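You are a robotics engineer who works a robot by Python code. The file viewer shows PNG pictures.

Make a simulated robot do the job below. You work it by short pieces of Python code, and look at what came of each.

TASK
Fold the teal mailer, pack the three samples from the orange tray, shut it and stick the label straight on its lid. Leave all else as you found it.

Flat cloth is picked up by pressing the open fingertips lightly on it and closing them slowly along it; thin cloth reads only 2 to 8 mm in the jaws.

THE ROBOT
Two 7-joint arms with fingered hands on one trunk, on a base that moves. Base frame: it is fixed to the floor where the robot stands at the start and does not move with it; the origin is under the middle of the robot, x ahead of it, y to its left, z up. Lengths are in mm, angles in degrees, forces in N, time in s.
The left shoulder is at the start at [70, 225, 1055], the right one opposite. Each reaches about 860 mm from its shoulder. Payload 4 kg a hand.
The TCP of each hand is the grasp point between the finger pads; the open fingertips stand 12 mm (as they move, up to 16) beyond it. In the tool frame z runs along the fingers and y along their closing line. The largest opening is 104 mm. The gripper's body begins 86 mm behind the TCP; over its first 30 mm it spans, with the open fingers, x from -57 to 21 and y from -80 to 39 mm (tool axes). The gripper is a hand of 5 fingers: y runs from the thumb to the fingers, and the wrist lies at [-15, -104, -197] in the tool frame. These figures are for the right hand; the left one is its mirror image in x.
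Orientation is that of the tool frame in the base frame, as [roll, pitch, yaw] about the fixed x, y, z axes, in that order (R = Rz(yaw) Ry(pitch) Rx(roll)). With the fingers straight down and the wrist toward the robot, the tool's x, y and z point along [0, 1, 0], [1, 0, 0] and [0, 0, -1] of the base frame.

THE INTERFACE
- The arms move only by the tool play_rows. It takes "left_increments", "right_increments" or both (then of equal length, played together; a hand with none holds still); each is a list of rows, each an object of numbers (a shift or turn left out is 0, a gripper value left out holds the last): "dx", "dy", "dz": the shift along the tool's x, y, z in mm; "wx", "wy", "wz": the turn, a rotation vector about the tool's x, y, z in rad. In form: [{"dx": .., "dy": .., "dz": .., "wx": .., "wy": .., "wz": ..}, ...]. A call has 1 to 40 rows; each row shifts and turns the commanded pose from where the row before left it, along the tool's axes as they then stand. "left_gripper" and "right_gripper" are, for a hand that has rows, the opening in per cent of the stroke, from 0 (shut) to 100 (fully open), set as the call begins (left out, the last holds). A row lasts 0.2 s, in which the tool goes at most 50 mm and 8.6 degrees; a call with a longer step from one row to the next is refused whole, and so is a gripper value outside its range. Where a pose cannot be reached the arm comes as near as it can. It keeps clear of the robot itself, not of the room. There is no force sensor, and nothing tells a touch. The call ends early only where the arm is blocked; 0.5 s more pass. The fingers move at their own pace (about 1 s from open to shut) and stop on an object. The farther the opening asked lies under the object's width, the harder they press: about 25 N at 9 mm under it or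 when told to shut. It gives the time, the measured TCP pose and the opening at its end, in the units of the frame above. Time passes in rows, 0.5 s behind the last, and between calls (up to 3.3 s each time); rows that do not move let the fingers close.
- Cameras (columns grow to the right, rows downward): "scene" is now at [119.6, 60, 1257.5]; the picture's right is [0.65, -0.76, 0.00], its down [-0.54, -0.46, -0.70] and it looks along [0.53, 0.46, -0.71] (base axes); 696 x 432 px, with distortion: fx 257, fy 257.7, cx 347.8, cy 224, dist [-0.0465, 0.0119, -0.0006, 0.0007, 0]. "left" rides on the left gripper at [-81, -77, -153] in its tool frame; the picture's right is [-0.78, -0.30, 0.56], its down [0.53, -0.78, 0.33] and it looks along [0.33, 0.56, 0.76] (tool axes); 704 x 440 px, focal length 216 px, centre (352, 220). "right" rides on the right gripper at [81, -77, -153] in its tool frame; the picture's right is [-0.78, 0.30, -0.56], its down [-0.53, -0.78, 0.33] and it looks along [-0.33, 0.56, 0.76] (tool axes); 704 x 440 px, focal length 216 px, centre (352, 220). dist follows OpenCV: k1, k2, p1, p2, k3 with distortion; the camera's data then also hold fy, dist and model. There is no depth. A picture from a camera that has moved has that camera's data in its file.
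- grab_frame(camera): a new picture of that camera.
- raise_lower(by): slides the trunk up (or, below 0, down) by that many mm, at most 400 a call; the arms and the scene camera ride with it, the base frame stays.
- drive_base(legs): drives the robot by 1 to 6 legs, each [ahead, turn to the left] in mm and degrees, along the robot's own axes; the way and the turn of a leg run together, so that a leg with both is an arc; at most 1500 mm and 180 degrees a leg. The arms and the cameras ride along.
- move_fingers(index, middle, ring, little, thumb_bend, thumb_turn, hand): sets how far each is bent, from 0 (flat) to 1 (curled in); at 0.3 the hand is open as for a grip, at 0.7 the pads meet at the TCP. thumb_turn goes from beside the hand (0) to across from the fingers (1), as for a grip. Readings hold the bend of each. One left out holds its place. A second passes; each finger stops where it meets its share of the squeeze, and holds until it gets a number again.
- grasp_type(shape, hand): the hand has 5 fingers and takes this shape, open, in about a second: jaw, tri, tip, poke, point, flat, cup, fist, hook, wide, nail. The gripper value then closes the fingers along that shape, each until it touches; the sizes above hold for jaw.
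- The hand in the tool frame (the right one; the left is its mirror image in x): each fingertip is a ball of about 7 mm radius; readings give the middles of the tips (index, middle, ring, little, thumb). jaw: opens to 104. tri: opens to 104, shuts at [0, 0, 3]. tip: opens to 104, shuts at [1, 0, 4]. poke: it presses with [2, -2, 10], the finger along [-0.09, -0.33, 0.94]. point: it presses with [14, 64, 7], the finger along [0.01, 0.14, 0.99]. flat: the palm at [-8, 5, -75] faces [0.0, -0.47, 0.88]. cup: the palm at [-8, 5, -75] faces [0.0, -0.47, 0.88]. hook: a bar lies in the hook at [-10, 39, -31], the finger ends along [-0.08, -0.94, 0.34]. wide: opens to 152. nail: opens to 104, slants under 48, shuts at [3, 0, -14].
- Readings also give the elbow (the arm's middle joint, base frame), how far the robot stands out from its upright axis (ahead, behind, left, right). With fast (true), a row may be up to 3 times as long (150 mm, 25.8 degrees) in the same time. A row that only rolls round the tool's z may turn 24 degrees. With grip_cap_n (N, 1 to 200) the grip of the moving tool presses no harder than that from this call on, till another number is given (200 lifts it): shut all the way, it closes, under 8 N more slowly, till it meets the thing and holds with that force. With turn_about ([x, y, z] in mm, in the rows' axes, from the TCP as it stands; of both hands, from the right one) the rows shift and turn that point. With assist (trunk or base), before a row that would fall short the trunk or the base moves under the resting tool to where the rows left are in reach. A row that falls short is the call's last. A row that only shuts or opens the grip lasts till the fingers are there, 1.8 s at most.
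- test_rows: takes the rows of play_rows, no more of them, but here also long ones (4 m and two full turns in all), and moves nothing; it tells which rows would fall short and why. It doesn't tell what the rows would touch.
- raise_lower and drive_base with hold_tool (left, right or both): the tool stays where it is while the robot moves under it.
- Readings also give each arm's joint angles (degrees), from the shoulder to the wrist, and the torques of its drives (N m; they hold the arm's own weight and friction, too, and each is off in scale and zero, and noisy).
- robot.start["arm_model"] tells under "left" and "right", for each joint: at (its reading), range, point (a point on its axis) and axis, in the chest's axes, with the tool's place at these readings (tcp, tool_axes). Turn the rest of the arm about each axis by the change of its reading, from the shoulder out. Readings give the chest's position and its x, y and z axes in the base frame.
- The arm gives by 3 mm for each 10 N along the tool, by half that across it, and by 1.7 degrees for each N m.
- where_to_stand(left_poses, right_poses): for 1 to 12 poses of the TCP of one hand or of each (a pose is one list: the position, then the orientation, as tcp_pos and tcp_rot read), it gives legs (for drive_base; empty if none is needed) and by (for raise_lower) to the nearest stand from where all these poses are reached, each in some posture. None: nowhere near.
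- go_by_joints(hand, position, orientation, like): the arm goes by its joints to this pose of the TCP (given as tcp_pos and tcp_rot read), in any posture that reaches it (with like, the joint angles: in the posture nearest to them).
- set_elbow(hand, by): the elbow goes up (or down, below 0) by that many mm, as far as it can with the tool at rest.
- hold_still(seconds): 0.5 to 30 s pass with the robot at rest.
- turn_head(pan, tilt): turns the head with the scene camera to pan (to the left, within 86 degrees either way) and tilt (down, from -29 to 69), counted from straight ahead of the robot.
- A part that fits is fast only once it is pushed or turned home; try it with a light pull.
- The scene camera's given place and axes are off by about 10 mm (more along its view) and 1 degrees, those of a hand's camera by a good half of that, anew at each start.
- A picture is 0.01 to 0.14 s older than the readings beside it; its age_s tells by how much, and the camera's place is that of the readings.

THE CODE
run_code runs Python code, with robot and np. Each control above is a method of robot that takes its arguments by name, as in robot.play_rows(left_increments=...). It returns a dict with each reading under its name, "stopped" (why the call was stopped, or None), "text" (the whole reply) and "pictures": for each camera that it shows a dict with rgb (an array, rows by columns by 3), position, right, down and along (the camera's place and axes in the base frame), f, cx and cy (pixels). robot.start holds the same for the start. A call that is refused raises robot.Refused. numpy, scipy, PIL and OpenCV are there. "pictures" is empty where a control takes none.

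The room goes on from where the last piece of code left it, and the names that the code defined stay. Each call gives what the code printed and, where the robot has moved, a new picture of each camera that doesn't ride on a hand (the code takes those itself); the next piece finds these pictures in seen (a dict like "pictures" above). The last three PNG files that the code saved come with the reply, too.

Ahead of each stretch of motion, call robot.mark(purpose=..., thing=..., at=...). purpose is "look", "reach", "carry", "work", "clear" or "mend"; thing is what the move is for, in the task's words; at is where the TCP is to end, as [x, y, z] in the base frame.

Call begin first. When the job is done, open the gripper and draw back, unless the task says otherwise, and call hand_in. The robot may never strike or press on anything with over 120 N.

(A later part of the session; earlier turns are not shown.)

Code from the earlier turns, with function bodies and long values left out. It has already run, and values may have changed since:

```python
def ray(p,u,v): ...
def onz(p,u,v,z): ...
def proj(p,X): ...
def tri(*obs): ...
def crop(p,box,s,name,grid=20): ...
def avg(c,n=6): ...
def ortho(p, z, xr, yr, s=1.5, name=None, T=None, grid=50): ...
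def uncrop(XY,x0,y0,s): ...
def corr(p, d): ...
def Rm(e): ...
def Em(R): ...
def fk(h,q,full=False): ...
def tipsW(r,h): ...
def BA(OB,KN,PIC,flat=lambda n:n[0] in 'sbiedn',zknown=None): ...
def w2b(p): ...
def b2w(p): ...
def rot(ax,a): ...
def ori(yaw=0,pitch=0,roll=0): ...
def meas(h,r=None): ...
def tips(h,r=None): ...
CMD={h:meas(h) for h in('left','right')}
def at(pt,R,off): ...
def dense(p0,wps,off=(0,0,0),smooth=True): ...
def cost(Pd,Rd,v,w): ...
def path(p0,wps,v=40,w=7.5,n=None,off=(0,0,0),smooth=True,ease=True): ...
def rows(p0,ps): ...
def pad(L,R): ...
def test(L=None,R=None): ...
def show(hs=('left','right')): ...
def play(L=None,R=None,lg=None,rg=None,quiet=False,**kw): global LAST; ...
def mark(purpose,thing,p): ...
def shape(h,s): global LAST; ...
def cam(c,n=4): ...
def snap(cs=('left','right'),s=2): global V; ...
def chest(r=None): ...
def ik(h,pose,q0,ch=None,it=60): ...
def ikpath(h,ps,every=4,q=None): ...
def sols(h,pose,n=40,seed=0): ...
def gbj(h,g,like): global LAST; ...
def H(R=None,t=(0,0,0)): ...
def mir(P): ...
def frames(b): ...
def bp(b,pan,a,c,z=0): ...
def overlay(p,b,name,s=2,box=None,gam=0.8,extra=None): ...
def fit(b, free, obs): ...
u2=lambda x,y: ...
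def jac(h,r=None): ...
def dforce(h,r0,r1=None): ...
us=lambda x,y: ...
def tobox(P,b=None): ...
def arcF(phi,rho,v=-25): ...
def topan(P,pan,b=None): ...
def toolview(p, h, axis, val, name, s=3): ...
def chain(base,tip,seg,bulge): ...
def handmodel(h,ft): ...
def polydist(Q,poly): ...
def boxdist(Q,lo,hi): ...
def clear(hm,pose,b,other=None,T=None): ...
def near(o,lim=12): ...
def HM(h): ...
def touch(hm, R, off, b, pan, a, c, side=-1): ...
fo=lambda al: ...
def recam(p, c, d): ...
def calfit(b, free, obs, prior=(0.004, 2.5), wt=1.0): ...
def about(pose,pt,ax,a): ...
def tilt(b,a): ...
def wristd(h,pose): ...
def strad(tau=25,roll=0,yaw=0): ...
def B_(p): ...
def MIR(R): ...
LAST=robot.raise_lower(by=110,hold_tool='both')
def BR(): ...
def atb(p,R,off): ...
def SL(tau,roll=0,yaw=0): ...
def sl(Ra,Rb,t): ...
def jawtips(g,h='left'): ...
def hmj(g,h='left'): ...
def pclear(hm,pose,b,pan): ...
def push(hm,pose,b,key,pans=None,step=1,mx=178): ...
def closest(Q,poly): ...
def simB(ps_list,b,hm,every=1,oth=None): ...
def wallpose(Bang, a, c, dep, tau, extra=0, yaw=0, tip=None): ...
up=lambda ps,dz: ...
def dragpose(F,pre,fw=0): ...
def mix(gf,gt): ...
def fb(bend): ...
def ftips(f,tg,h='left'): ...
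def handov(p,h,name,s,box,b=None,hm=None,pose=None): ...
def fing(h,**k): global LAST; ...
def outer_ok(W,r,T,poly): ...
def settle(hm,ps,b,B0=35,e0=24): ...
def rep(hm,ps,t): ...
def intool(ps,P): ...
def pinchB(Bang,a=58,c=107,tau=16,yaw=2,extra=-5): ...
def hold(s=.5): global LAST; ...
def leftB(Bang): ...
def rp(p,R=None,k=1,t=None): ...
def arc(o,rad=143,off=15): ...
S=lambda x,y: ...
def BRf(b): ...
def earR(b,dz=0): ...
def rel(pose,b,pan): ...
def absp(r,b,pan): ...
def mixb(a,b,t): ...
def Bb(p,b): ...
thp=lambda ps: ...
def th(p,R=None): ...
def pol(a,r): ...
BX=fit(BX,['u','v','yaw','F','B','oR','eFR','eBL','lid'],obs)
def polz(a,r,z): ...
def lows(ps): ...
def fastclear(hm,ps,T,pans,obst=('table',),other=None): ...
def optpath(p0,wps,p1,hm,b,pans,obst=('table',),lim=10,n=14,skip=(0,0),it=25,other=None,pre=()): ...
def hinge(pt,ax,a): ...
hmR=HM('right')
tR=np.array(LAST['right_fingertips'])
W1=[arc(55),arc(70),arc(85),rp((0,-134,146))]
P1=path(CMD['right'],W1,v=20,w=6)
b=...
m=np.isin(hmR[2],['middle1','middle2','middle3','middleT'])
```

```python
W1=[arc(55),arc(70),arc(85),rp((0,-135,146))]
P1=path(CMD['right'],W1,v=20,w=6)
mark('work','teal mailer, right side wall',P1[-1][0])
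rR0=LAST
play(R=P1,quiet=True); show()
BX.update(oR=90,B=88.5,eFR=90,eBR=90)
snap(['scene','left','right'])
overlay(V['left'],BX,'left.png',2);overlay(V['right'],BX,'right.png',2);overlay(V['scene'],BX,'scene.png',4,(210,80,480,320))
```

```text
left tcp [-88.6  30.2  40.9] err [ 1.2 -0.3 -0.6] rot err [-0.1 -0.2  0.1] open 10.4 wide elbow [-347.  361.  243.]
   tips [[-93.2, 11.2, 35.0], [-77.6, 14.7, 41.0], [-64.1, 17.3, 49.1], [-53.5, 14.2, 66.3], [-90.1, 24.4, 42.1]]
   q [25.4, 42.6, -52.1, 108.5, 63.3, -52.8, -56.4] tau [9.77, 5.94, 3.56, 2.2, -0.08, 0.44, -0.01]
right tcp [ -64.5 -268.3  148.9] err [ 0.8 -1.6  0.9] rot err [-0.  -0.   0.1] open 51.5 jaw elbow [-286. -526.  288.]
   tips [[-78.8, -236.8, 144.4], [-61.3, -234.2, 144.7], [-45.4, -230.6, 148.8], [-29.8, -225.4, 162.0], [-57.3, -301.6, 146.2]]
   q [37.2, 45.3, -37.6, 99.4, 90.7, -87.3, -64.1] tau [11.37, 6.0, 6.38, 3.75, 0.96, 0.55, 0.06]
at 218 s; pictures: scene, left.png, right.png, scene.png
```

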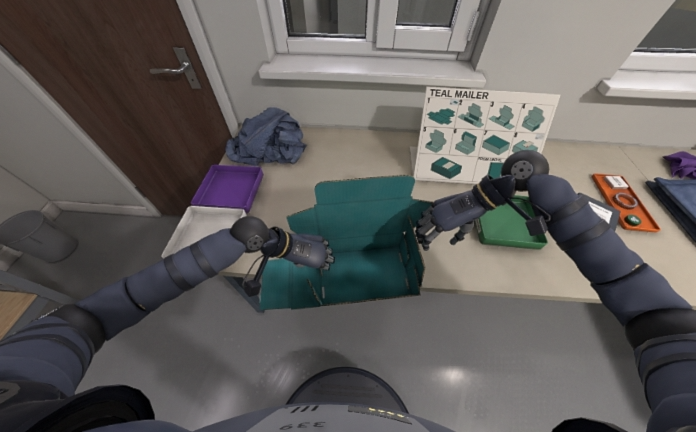

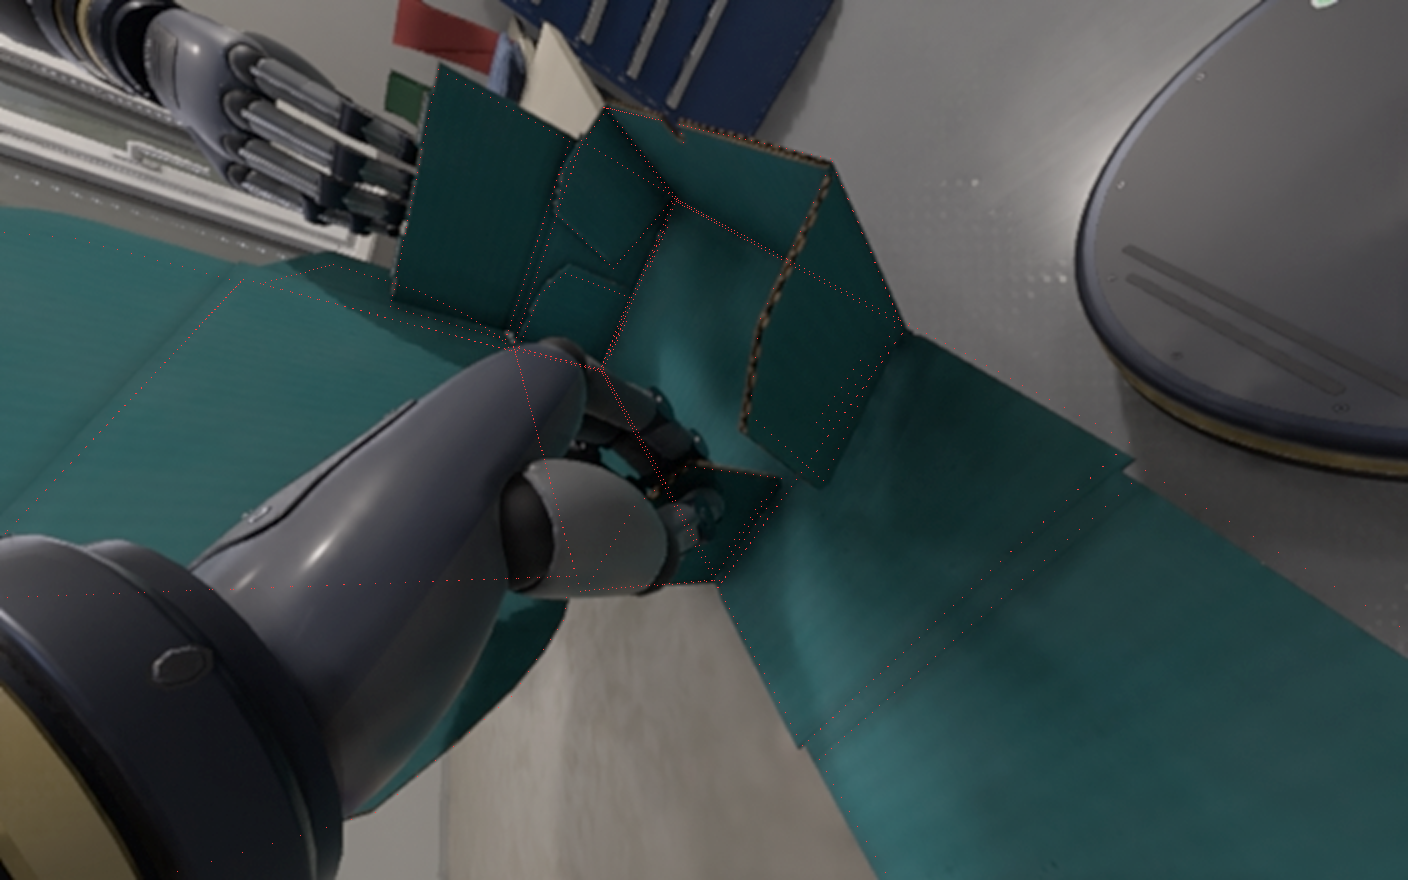

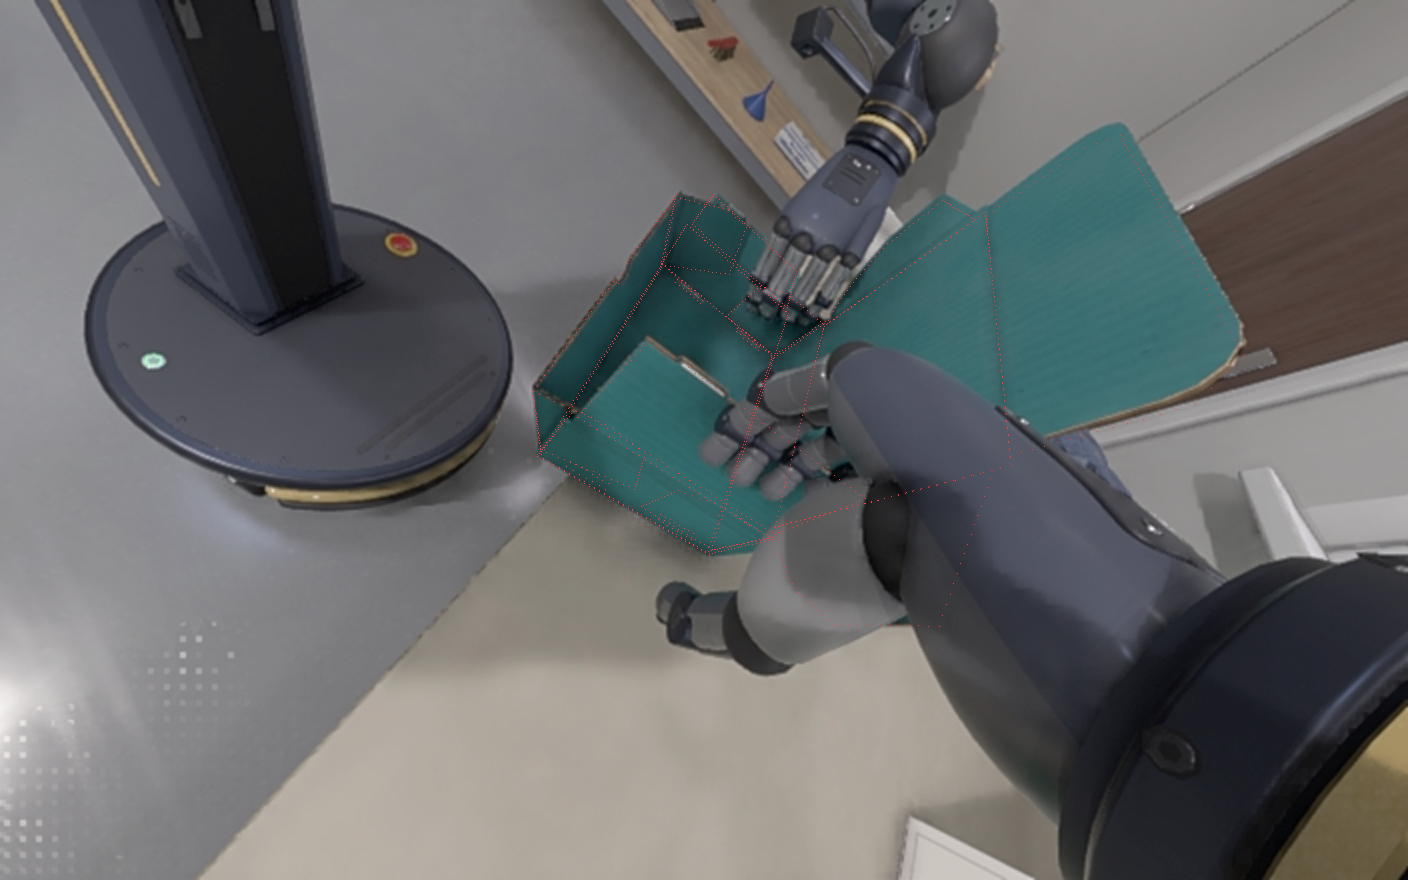

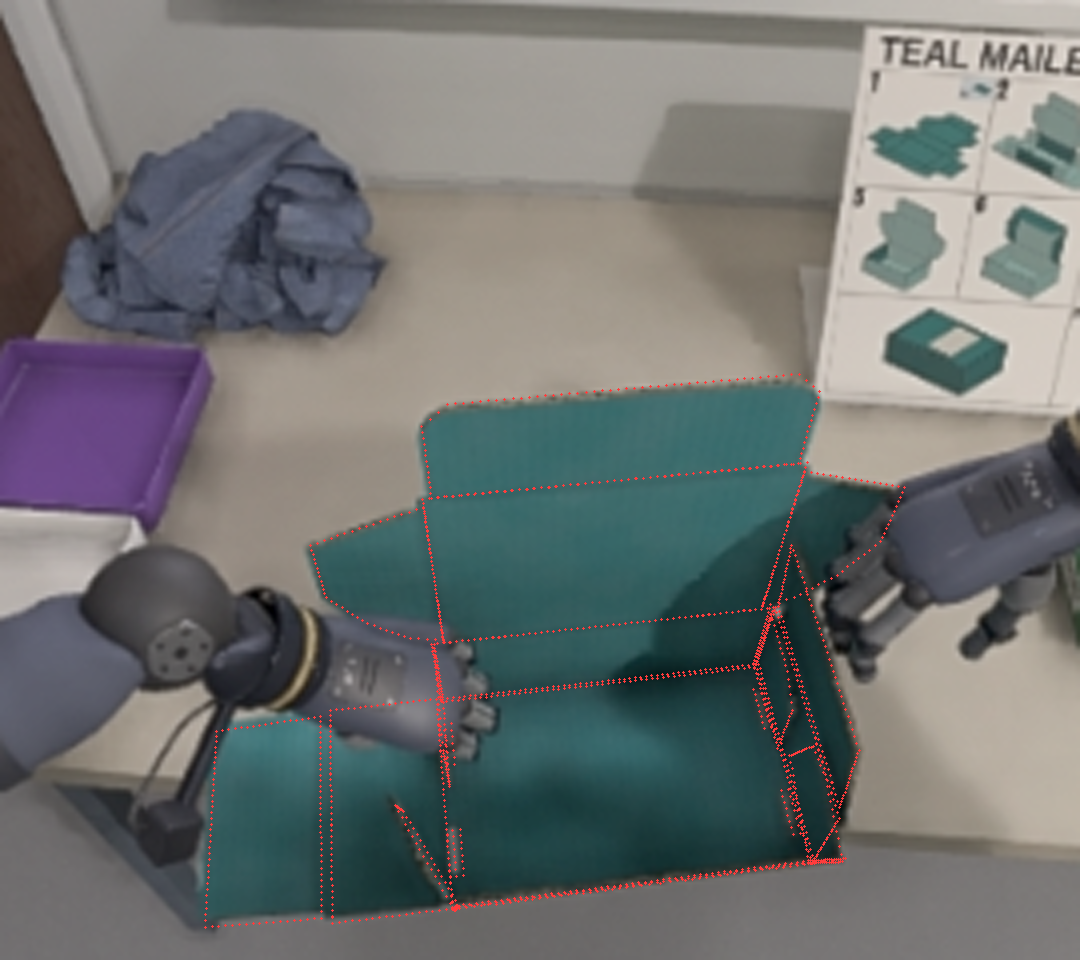

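```python
W2=[rp((0,-122,141)),rp((0,-105,133)),rp((0,-88,122)),rp((0,-73,105)),rp((0,-64,90))]
P2=path(CMD['right'],W2,v=11,w=6)
print(len(P2))
mark('work','teal mailer, right inner wall',P2[-1][0])
play(R=P2,quiet=True); show()
print(dforce('right',rR0))
BX.update(sR=45,iR=45)
snap(['scene','left','right'])
overlay(V['left'],BX,'left.png',2);overlay(V['right'],BX,'right.png',2);overlay(V['scene'],BX,'scene.png',4,(210,80,480,320))
```

```text
10
left tcp [-88.6  30.3  40.9] err [ 1.3 -0.2 -0.6] rot err [-0.1 -0.2  0.1] open 10.4 wide elbow [-347.  361.  243.]
   tips [[-93.2, 11.3, 35.0], [-77.6, 14.8, 41.0], [-63.0, 18.2, 49.9], [-53.5, 14.3, 66.3], [-90.1, 25.0, 41.5]]
   q [25.4, 42.7, -52.1, 108.4, 63.3, -52.8, -56.4] tau [9.61, 5.54, 3.24, 2.31, 0.06, 0.34, 0.0]
right tcp [ -79.6 -200.6   95.1] err [ 0.4 -3.4  3.1] rot err [ 0.4 -0.   0. ] open 50.2 jaw elbow [-284. -492.  252.]
   tips [[-91.1, -173.5, 91.3], [-75.9, -166.8, 91.4], [-60.5, -163.0, 95.3], [-44.8, -157.9, 108.5], [-72.5, -234.0, 92.2]]
   q [34.0, 37.7, -43.3, 99.2, 82.1, -80.9, -60.8] tau [8.2, 2.52, 3.07, 3.22, 0.38, 0.69, -0.04]
right dF on hand [-0.5 -9.  10.2] dtau [-3.25 -5.75 -2.73  0.23 -0.23  0.5  -0.2 ]
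[-0.48811486 -8.95411427 10.1604843 ]
at 221 s; pictures: scene, left.png, right.png, scene.png
```

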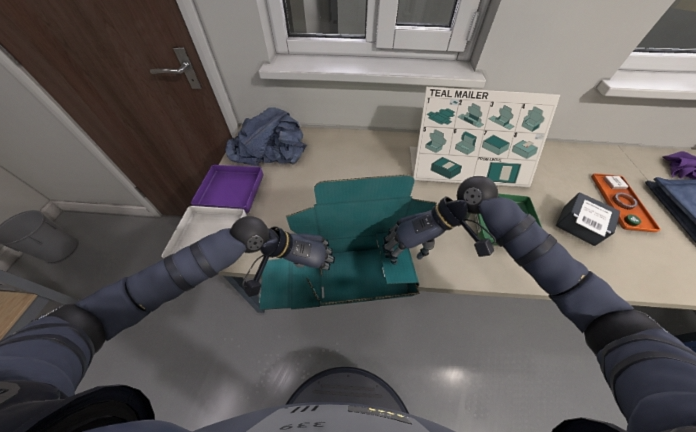

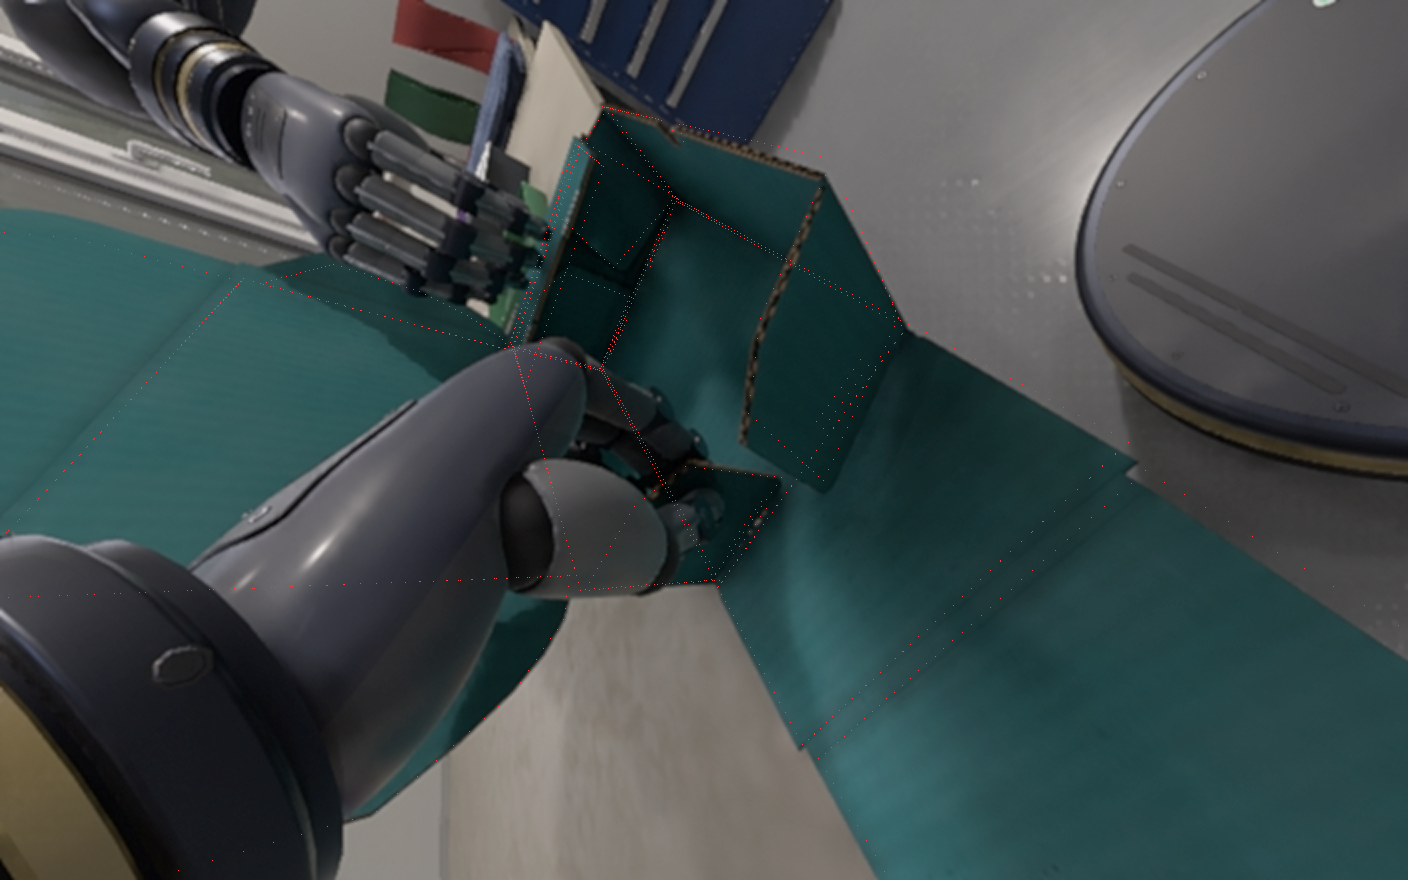

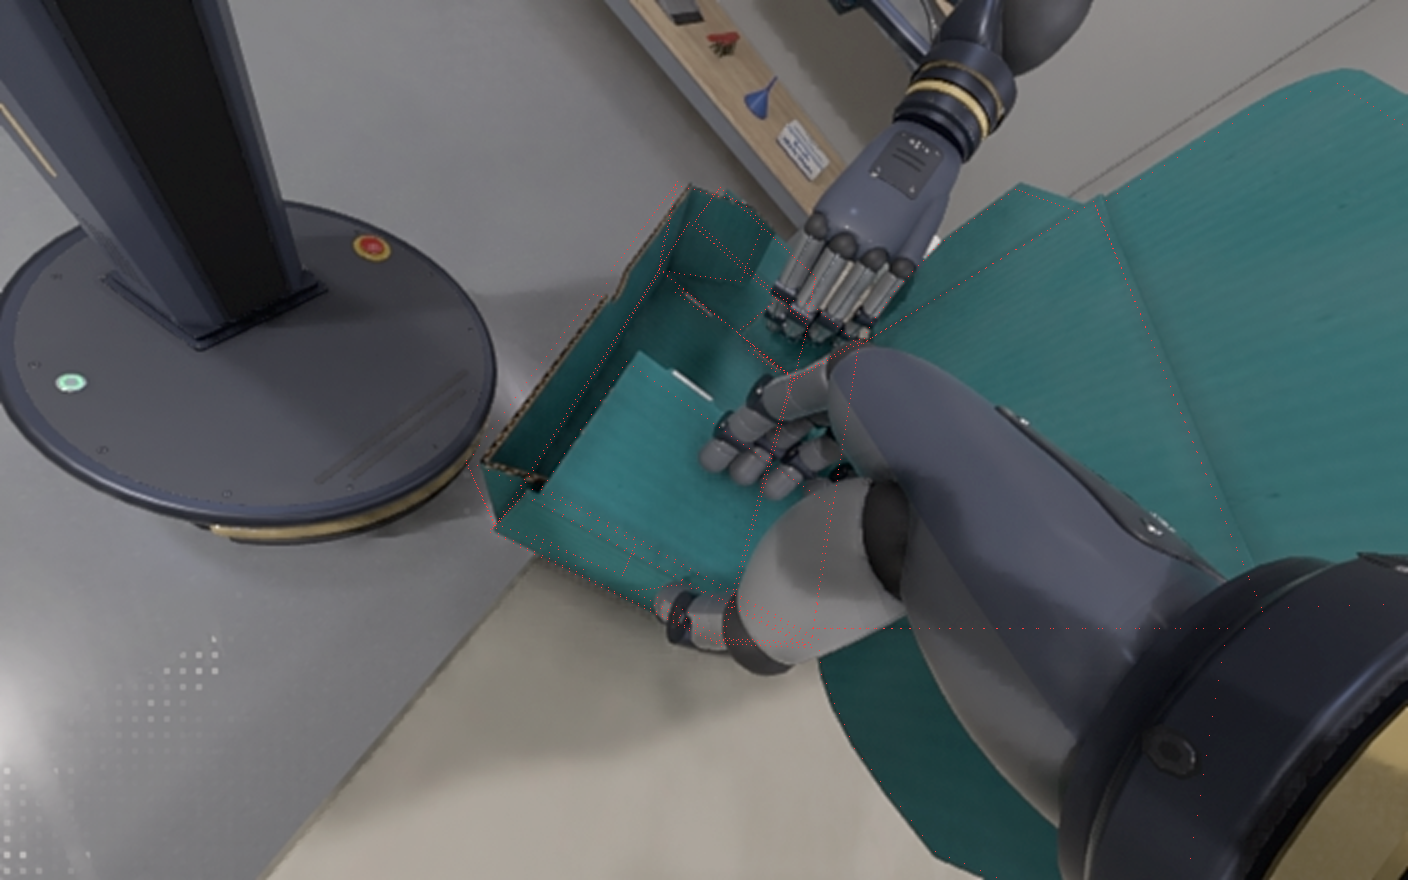

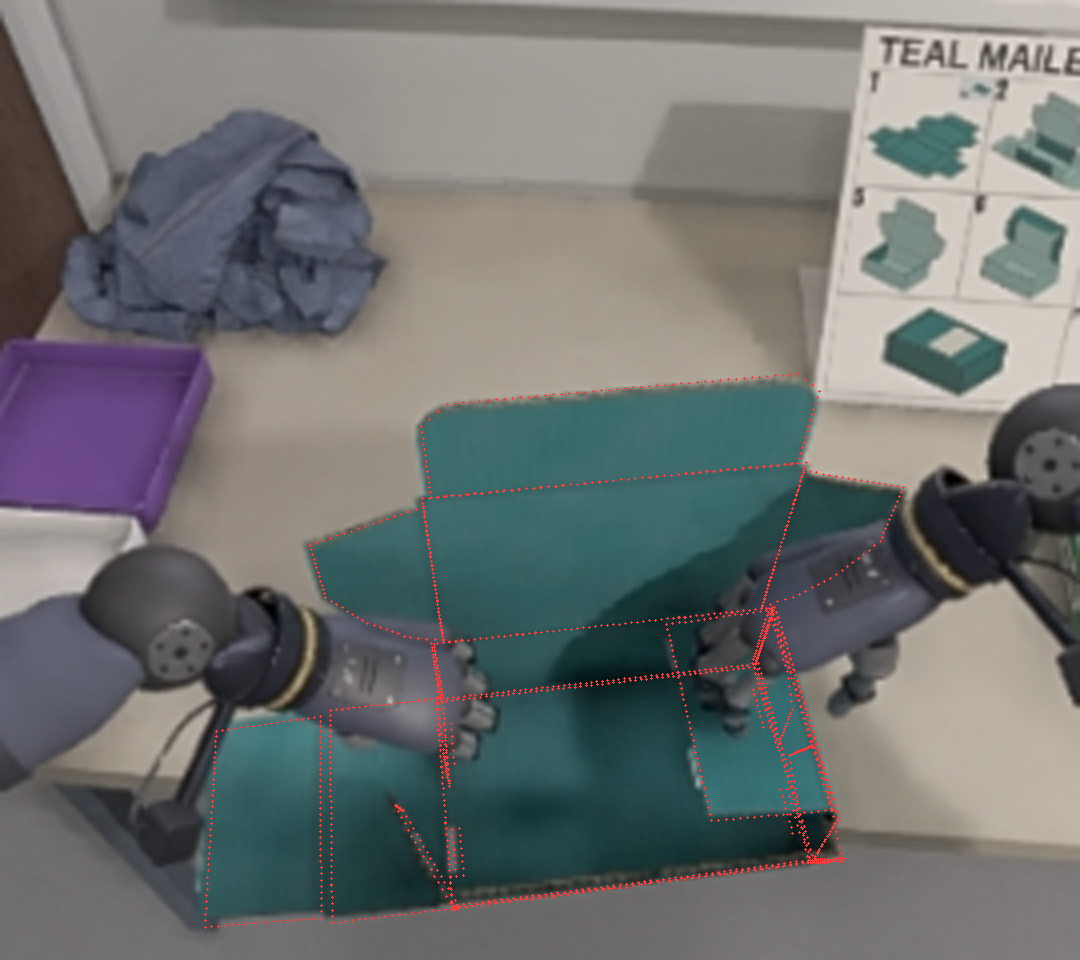

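```python
W3=[rp((0,-63,72)),rp((0,-65,56)),rp((0,-66,47))]
P3=path(CMD['right'],W3,v=9,w=6)
print(len(P3))
mark('work','teal mailer, right inner wall',P3[-1][0])
play(R=P3,quiet=True); show()
print(dforce('right',rR0)); print(np.round(tobox(tips('right'),BX),1))
BX.update(sR=65,iR=68,F=77)
snap(['scene','left','right'])
overlay(V['left'],BX,'left.png',2);overlay(V['right'],BX,'right.png',2);overlay(V['scene'],BX,'scene.png',4,(210,80,480,320))
```

```text
6
STOPPED stopped in row 6 (right hand): the arm was blocked; the commanded pose is now the measured one
left tcp [-84.6  31.8  40.1] err [ 5.3  1.3 -1.4] rot err [-0.2 -0.1  0.5] open 8.2 wide elbow [-342.  362.  245.]
   tips [[-91.7, 14.3, 34.0], [-73.5, 16.4, 40.2], [-59.2, 18.7, 48.7], [-46.8, 16.2, 64.9], [-86.6, 27.3, 39.2]]
   q [25.5, 42.8, -51.9, 108.4, 63.6, -52.8, -56.3] tau [10.33, 6.05, 3.56, 2.41, -0.11, 0.61, -0.09]
right tcp [ -75.3 -195.3   84.1] err [ 4.3  3.9 35.1] rot err [5.4 1.  0.7] open 59.8 jaw elbow [-289. -486.  245.]
   tips [[-89.2, -157.1, 82.5], [-72.8, -156.4, 83.3], [-56.6, -157.5, 87.2], [-40.7, -153.4, 100.6], [-67.8, -228.1, 78.1]]
   q [32.1, 36.9, -41.5, 95.6, 86.2, -79.0, -66.6] tau [8.84, 4.87, 3.24, 2.6, -0.31, 0.44, 0.05]
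Traceback (most recent call last):
  File "code136", line 6, in <module>
    play(R=P3,quiet=True); show()
    ~~~~^^^^^^^^^^^^^^^^^
  File "code11", line 66, in play
    print('STOPPED',r['stopped']);show();raise RuntimeError('stopped')
                                         ^^^^^^^^^^^^^^^^^^^^^^^^^^^^^
RuntimeError: stopped
at 223 s; pictures: scene
```

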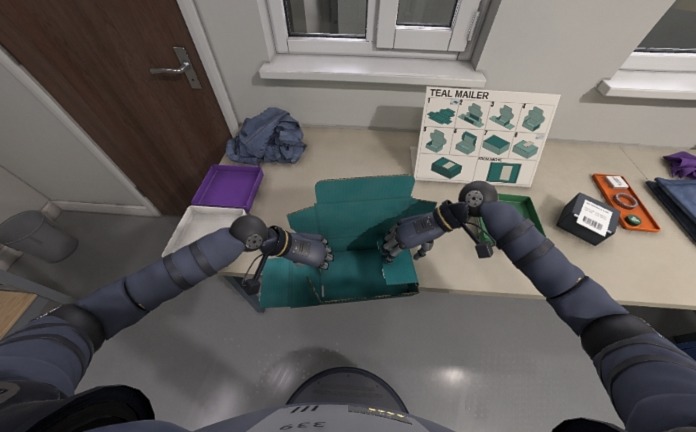

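```python
print(LAST['text'][:1500])
print(np.round(tobox(tips('right'),BX),1))
print(dforce('right',rR0))
snap(['scene','left','right'])
BX.update(sR=45,iR=50,F=77)
overlay(V['left'],BX,'left.png',5,(220,30,400,200));overlay(V['right'],BX,'right.png',4,(220,140,480,350));overlay(V['scene'],BX,'scene.png',4,(210,80,480,320))
```

```text
time_s: 222.8
left_tcp_pos: [488.0, 380.7, 826.2]
left_tcp_rot: [179.8, -18.1, 14.2]
left_opening: 8.2
left_shape: wide
left_bend: [0.61, 0.65, 0.67, 0.66, 0.73, 1.0]
left_fingertips: [[-7.9, 17.8, 3.9], [11.2, 14.9, 3.6], [27.3, 12.0, -0.1], [44.2, 13.9, -11.6], [-2.0, 4.6, 0.3]]
left_joint angles: [25.5, 42.8, -51.9, 108.4, 63.6, -52.8, -56.3]
left_joint torques: [10.33, 6.05, 3.56, 2.41, -0.11, 0.61, -0.09]
left_elbow: [145.8, 622.2, 1030.7]
right_tcp_pos: [562.5, 166.0, 870.2]
right_tcp_rot: [174.5, 0.2, -150.6]
right_opening: 59.8
right_shape: jaw
right_bend: [0.44, 0.47, 0.5, 0.51, 0.5, 1.0]
right_fingertips: [[5.3, 40.0, 5.4], [-10.9, 37.1, 4.4], [-26.5, 32.9, 0.1], [-42.9, 34.7, -13.1], [-0.1, -34.1, 2.7]]
right_joint angles: [32.1, 36.9, -41.5, 95.6, 86.2, -79.0, -66.6]
right_joint torques: [8.84, 4.87, 3.24, 2.6, -0.31, 0.44, 0.05]
right_elbow: [441.7, -173.9, 1031.2]
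right joints allow a turn about the tool's z of: [160.0, -140.0]
trunk travel left (down, up): [-751.0, 189.0]
robot x, y, heading: [96.0, 148.5, 17.8]
stands out: [541.0, 270.0, 516.0, 494.0]
chest position: [99.4, 146.4, 1253.3]
chest axes: [[0.951, 0.3091, -0.0003], [-0.3091, 0.951, 0.0005], [0.0004, -0.0004, 1.0]]
head pan, tilt: [2.9, 55.0]
stopped in row 6 (right hand): the arm was blocked; the commanded pose is now the measured one
[[ -11.8  -55.3   83.5]
 [   4.4  -58.1   84.3]
 [  20.1  -62.5   88.2]
 [  36.4  -61.8  101.6]
 [  -5.5 -129.3   79.1]]
right dF on hand [-1.4 -5.7  9.8] dtau [-2.61 -3.4  -2.56 -0.39 -0.92  0.25 -0.11]
[-1.38417405 -5.66359817  9.81996367]
at 223 s; pictures: left.png, right.png, scene.png
```

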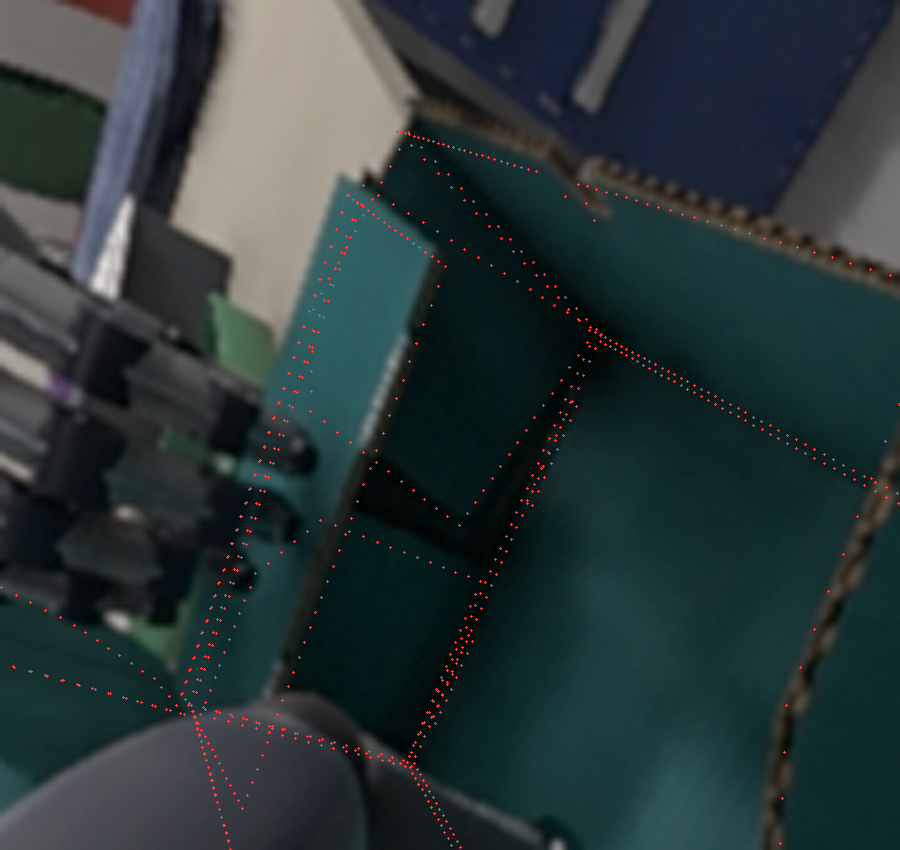

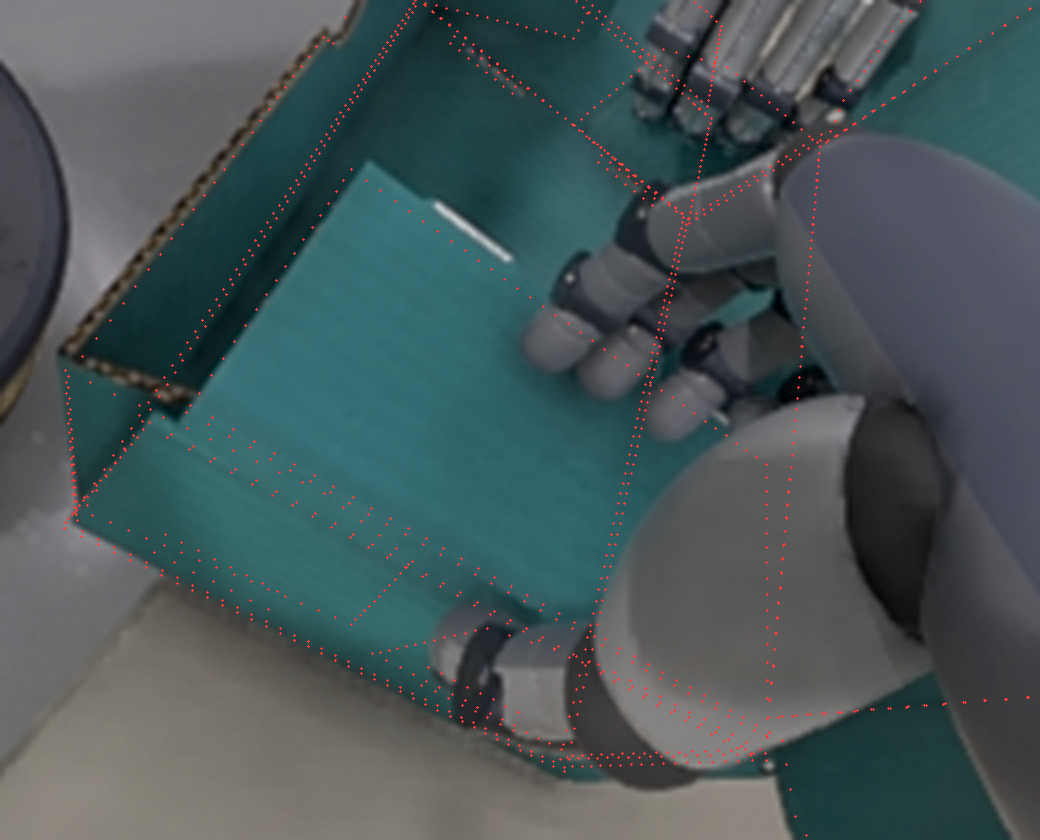

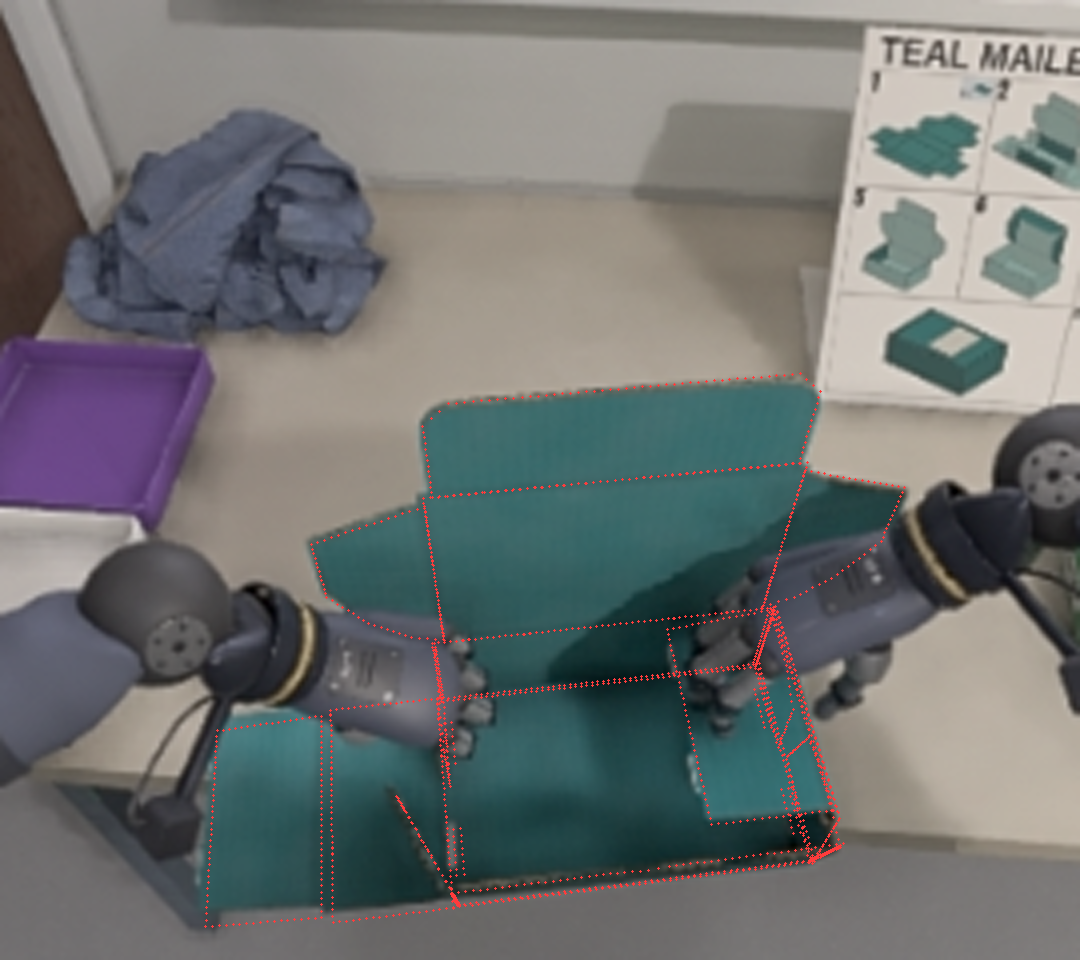

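```python
snap(['scene','left','right'])
overlay(V['left'],BX,'left.png',2);overlay(V['right'],BX,'right.png',2)
crop(V['right'],(225,200,325,290),10,'c.png',grid=10)
```

```text
at 223 s; pictures: left.png, right.png, c.png
```

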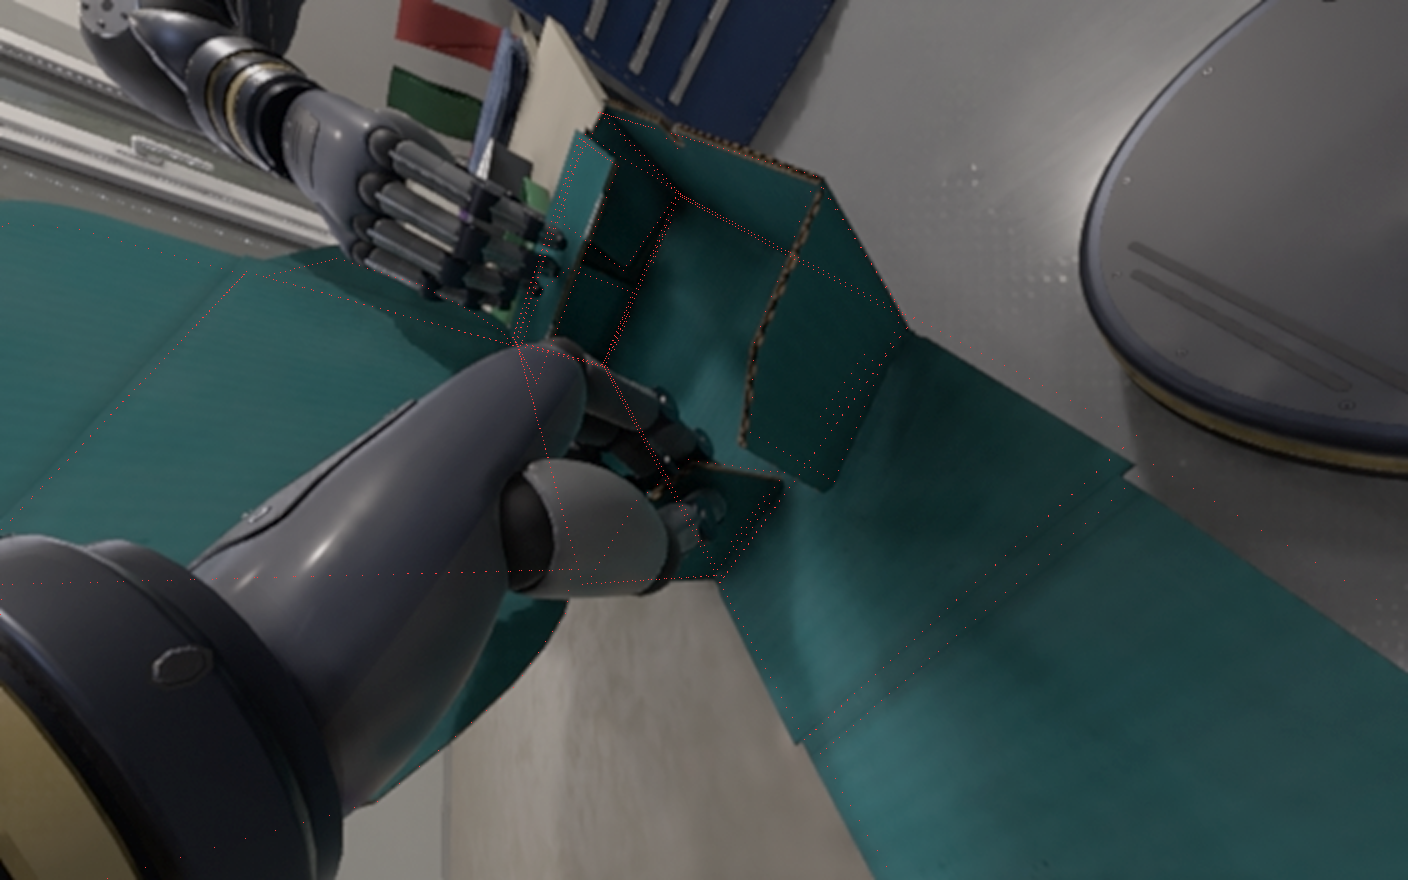

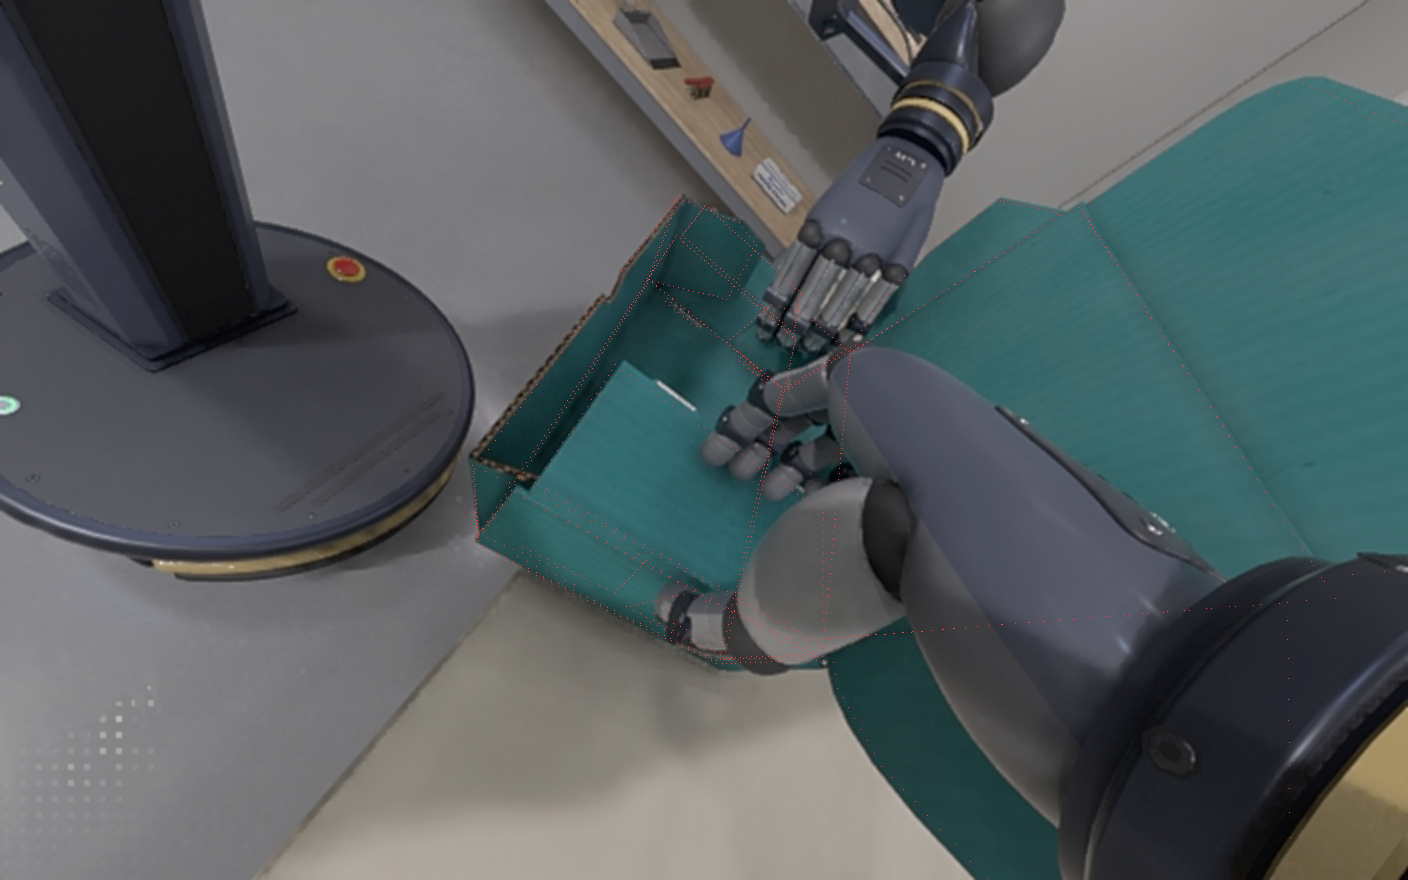

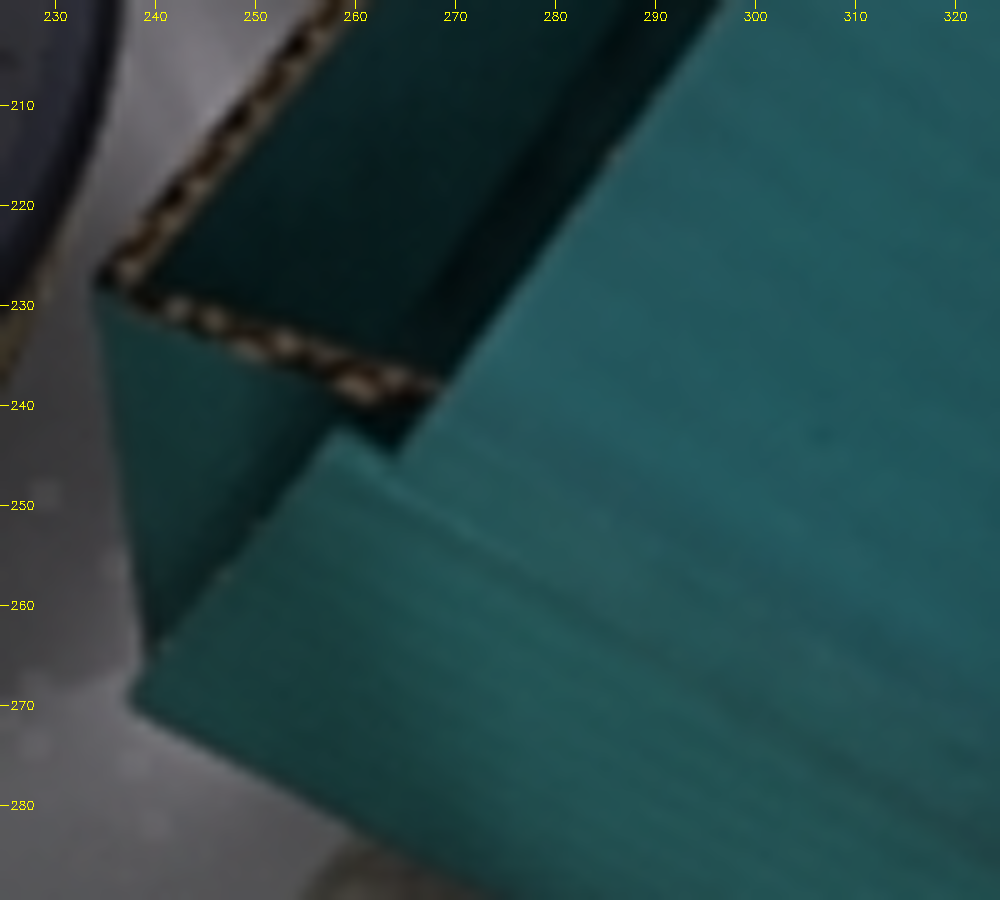

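```python
from scipy.optimize import least_squares
def fit2(b,free,obs,prior={}):
    def f(x):
        bb=dict(b); bb.update(zip(free,x)); r=[]
        for o in obs:
            pic,pan,a,c,z,uv=o
            r+=list(np.array(proj(pic,bp(bb,pan,a,c,z))).ravel()[:2]-np.array(uv))
        for k,(m,s) in prior.items(): r.append((bb[k]-m)/s)
        return np.array(r)
    s=least_squares(f,[b[k] for k in free]); bb=dict(b); bb.update(zip(free,np.round(s.x,1).tolist()))
    print({k:bb[k] for k in free},'res',np.round(np.linalg.norm(s.fun[:2*len(obs)].reshape(-1,2),axis=1),1))
    return bb
Rr_,Ll_,Sc_=V['right'],V['left'],V['scene']
obs=[(Rr_,'oR',-77,-120,-3,(237.3,270)),(Rr_,'sR',-77,-204,-3,(258.5,242)),(Rr_,'iR',-73,-204,-3,(264.3,245.3)),(Rr_,'iR',-70,-278,-3,(312,180.3)),(Rr_,'F',-152,-117,-1.5,(235.5,227.5)),
(Rr_,'F',-152,117,-1.5,u2(684,198)),(Rr_,'lid',302,109,0,u2(1085,203)),(Rr_,'dL',271,176,0,u2(1001,198)),(Rr_,'oR',77,-120,-3,u2(715,670)),
(Ll_,'iR',-70,-278,-3,(308,80)),(Ll_,'sR',-77,-204,-3,(288,65.6)),(Ll_,'F',-152,-117,-1.5,(303,50.5)),(Ll_,'F',-152,117,-1.5,u2(822,179)),(Ll_,'oL',-77,197,0,u2(1132,466)),(Ll_,'oL',77,197,0,u2(797,742)),(Ll_,'base',-76.5,120,0,u2(908,333))]
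bb=fit2(BX,['u','v','yaw','F','oR','sR','iR','B'],obs,{'sR':(60,30)})
print(np.round(tobox(bp(bb,'eFR',-147,-166,-1.5),bb),1),np.round(tobox(bp(bb,'sR',0,-197,-1.5),bb),1),np.round(tobox(bp(bb,'sR',0,-204,-1.5),bb),1),np.round(tobox(bp(bb,'iR',0,-278,-1.5),bb),1))
print(np.round(tobox(tips('right'),bb),1))
```

```text
{'u': -87.4, 'v': -98.3, 'yaw': 10.7, 'F': 75.1, 'oR': 85.0, 'sR': 71.8, 'iR': 25.6, 'B': 89.2} res [1.7 0.3 1.3 2.7 2.  2.3 3.6 2.5 2.5 3.9 1.9 2.7 1.5 2.5 3.  1.7]
[ -47.3 -117.    79.2] [   0.  -126.7   75.2] [   0.  -120.3   78. ] [  0.  -46.3  74.9]
[[ -12.7  -57.4   83.5]
 [   3.6  -59.8   84.3]
 [  19.3  -63.9   88.2]
 [  35.6  -62.8  101.6]
 [  -4.8 -131.2   79.1]]
at 223 s; pictures: none, as the robot has not moved
```

```python
BX.update(bb)
print('CMD-meas R',CMD['right'][0]-meas('right')[0],'L',CMD['left'][0]-meas('left')[0])
CMD['right']=meas('right')
RY=BR()@ori(90)
tR=np.array([[6,41.3,3.3],[-11,41.5,4],[-27.6,42.3,0],[-42.6,41,-16.5],[0,-42.3,2.7]])
wa=rp((1,-62,88))
P3=path(CMD['right'],[wa],n=3)+path(wa,[rp((1,-63,74))],n=3)
for p in P3: print(np.round(tobox(p[0]+p[1]@tR[1],BX),1),np.round(tobox(p[0]+p[1]@tR[4],BX),1))
mark('mend','teal mailer, right inner wall',P3[-1][0])
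play(R=P3,rg=66,quiet=True); show()
print(dforce('right',rR0)); print(np.round(tobox(tips('right'),BX),1))
snap(['scene','left','right'])
overlay(V['left'],BX,'left.png',5,(220,30,400,200));overlay(V['right'],BX,'right.png',4,(220,140,480,350))
```

```text
CMD-meas R [ -4.29067092  -3.89201977 -35.1       ] L [-5.25740137 -1.2908117   1.4       ]
Traceback (most recent call last):
  File "code140", line 5, in <module>
    RY=BR()@ori(90)
            ~~~^^^^
  File "code11", line 9, in ori
    def ori(yaw=0,pitch=0,roll=0): return rot('z',yaw)@rot('y',-pitch)@rot('x',roll)@R0
                                          ~~~~~~~~~~~~~~~~~~~~~~~~~~~~~~~~~~~~~~~~~~^~~
ValueError: setting an array element with a sequence. The requested array has an inhomogeneous shape after 2 dimensions. The detected shape was (2, 3) + inhomogeneous part.
at 223 s; pictures: none, as the robot has not moved
```

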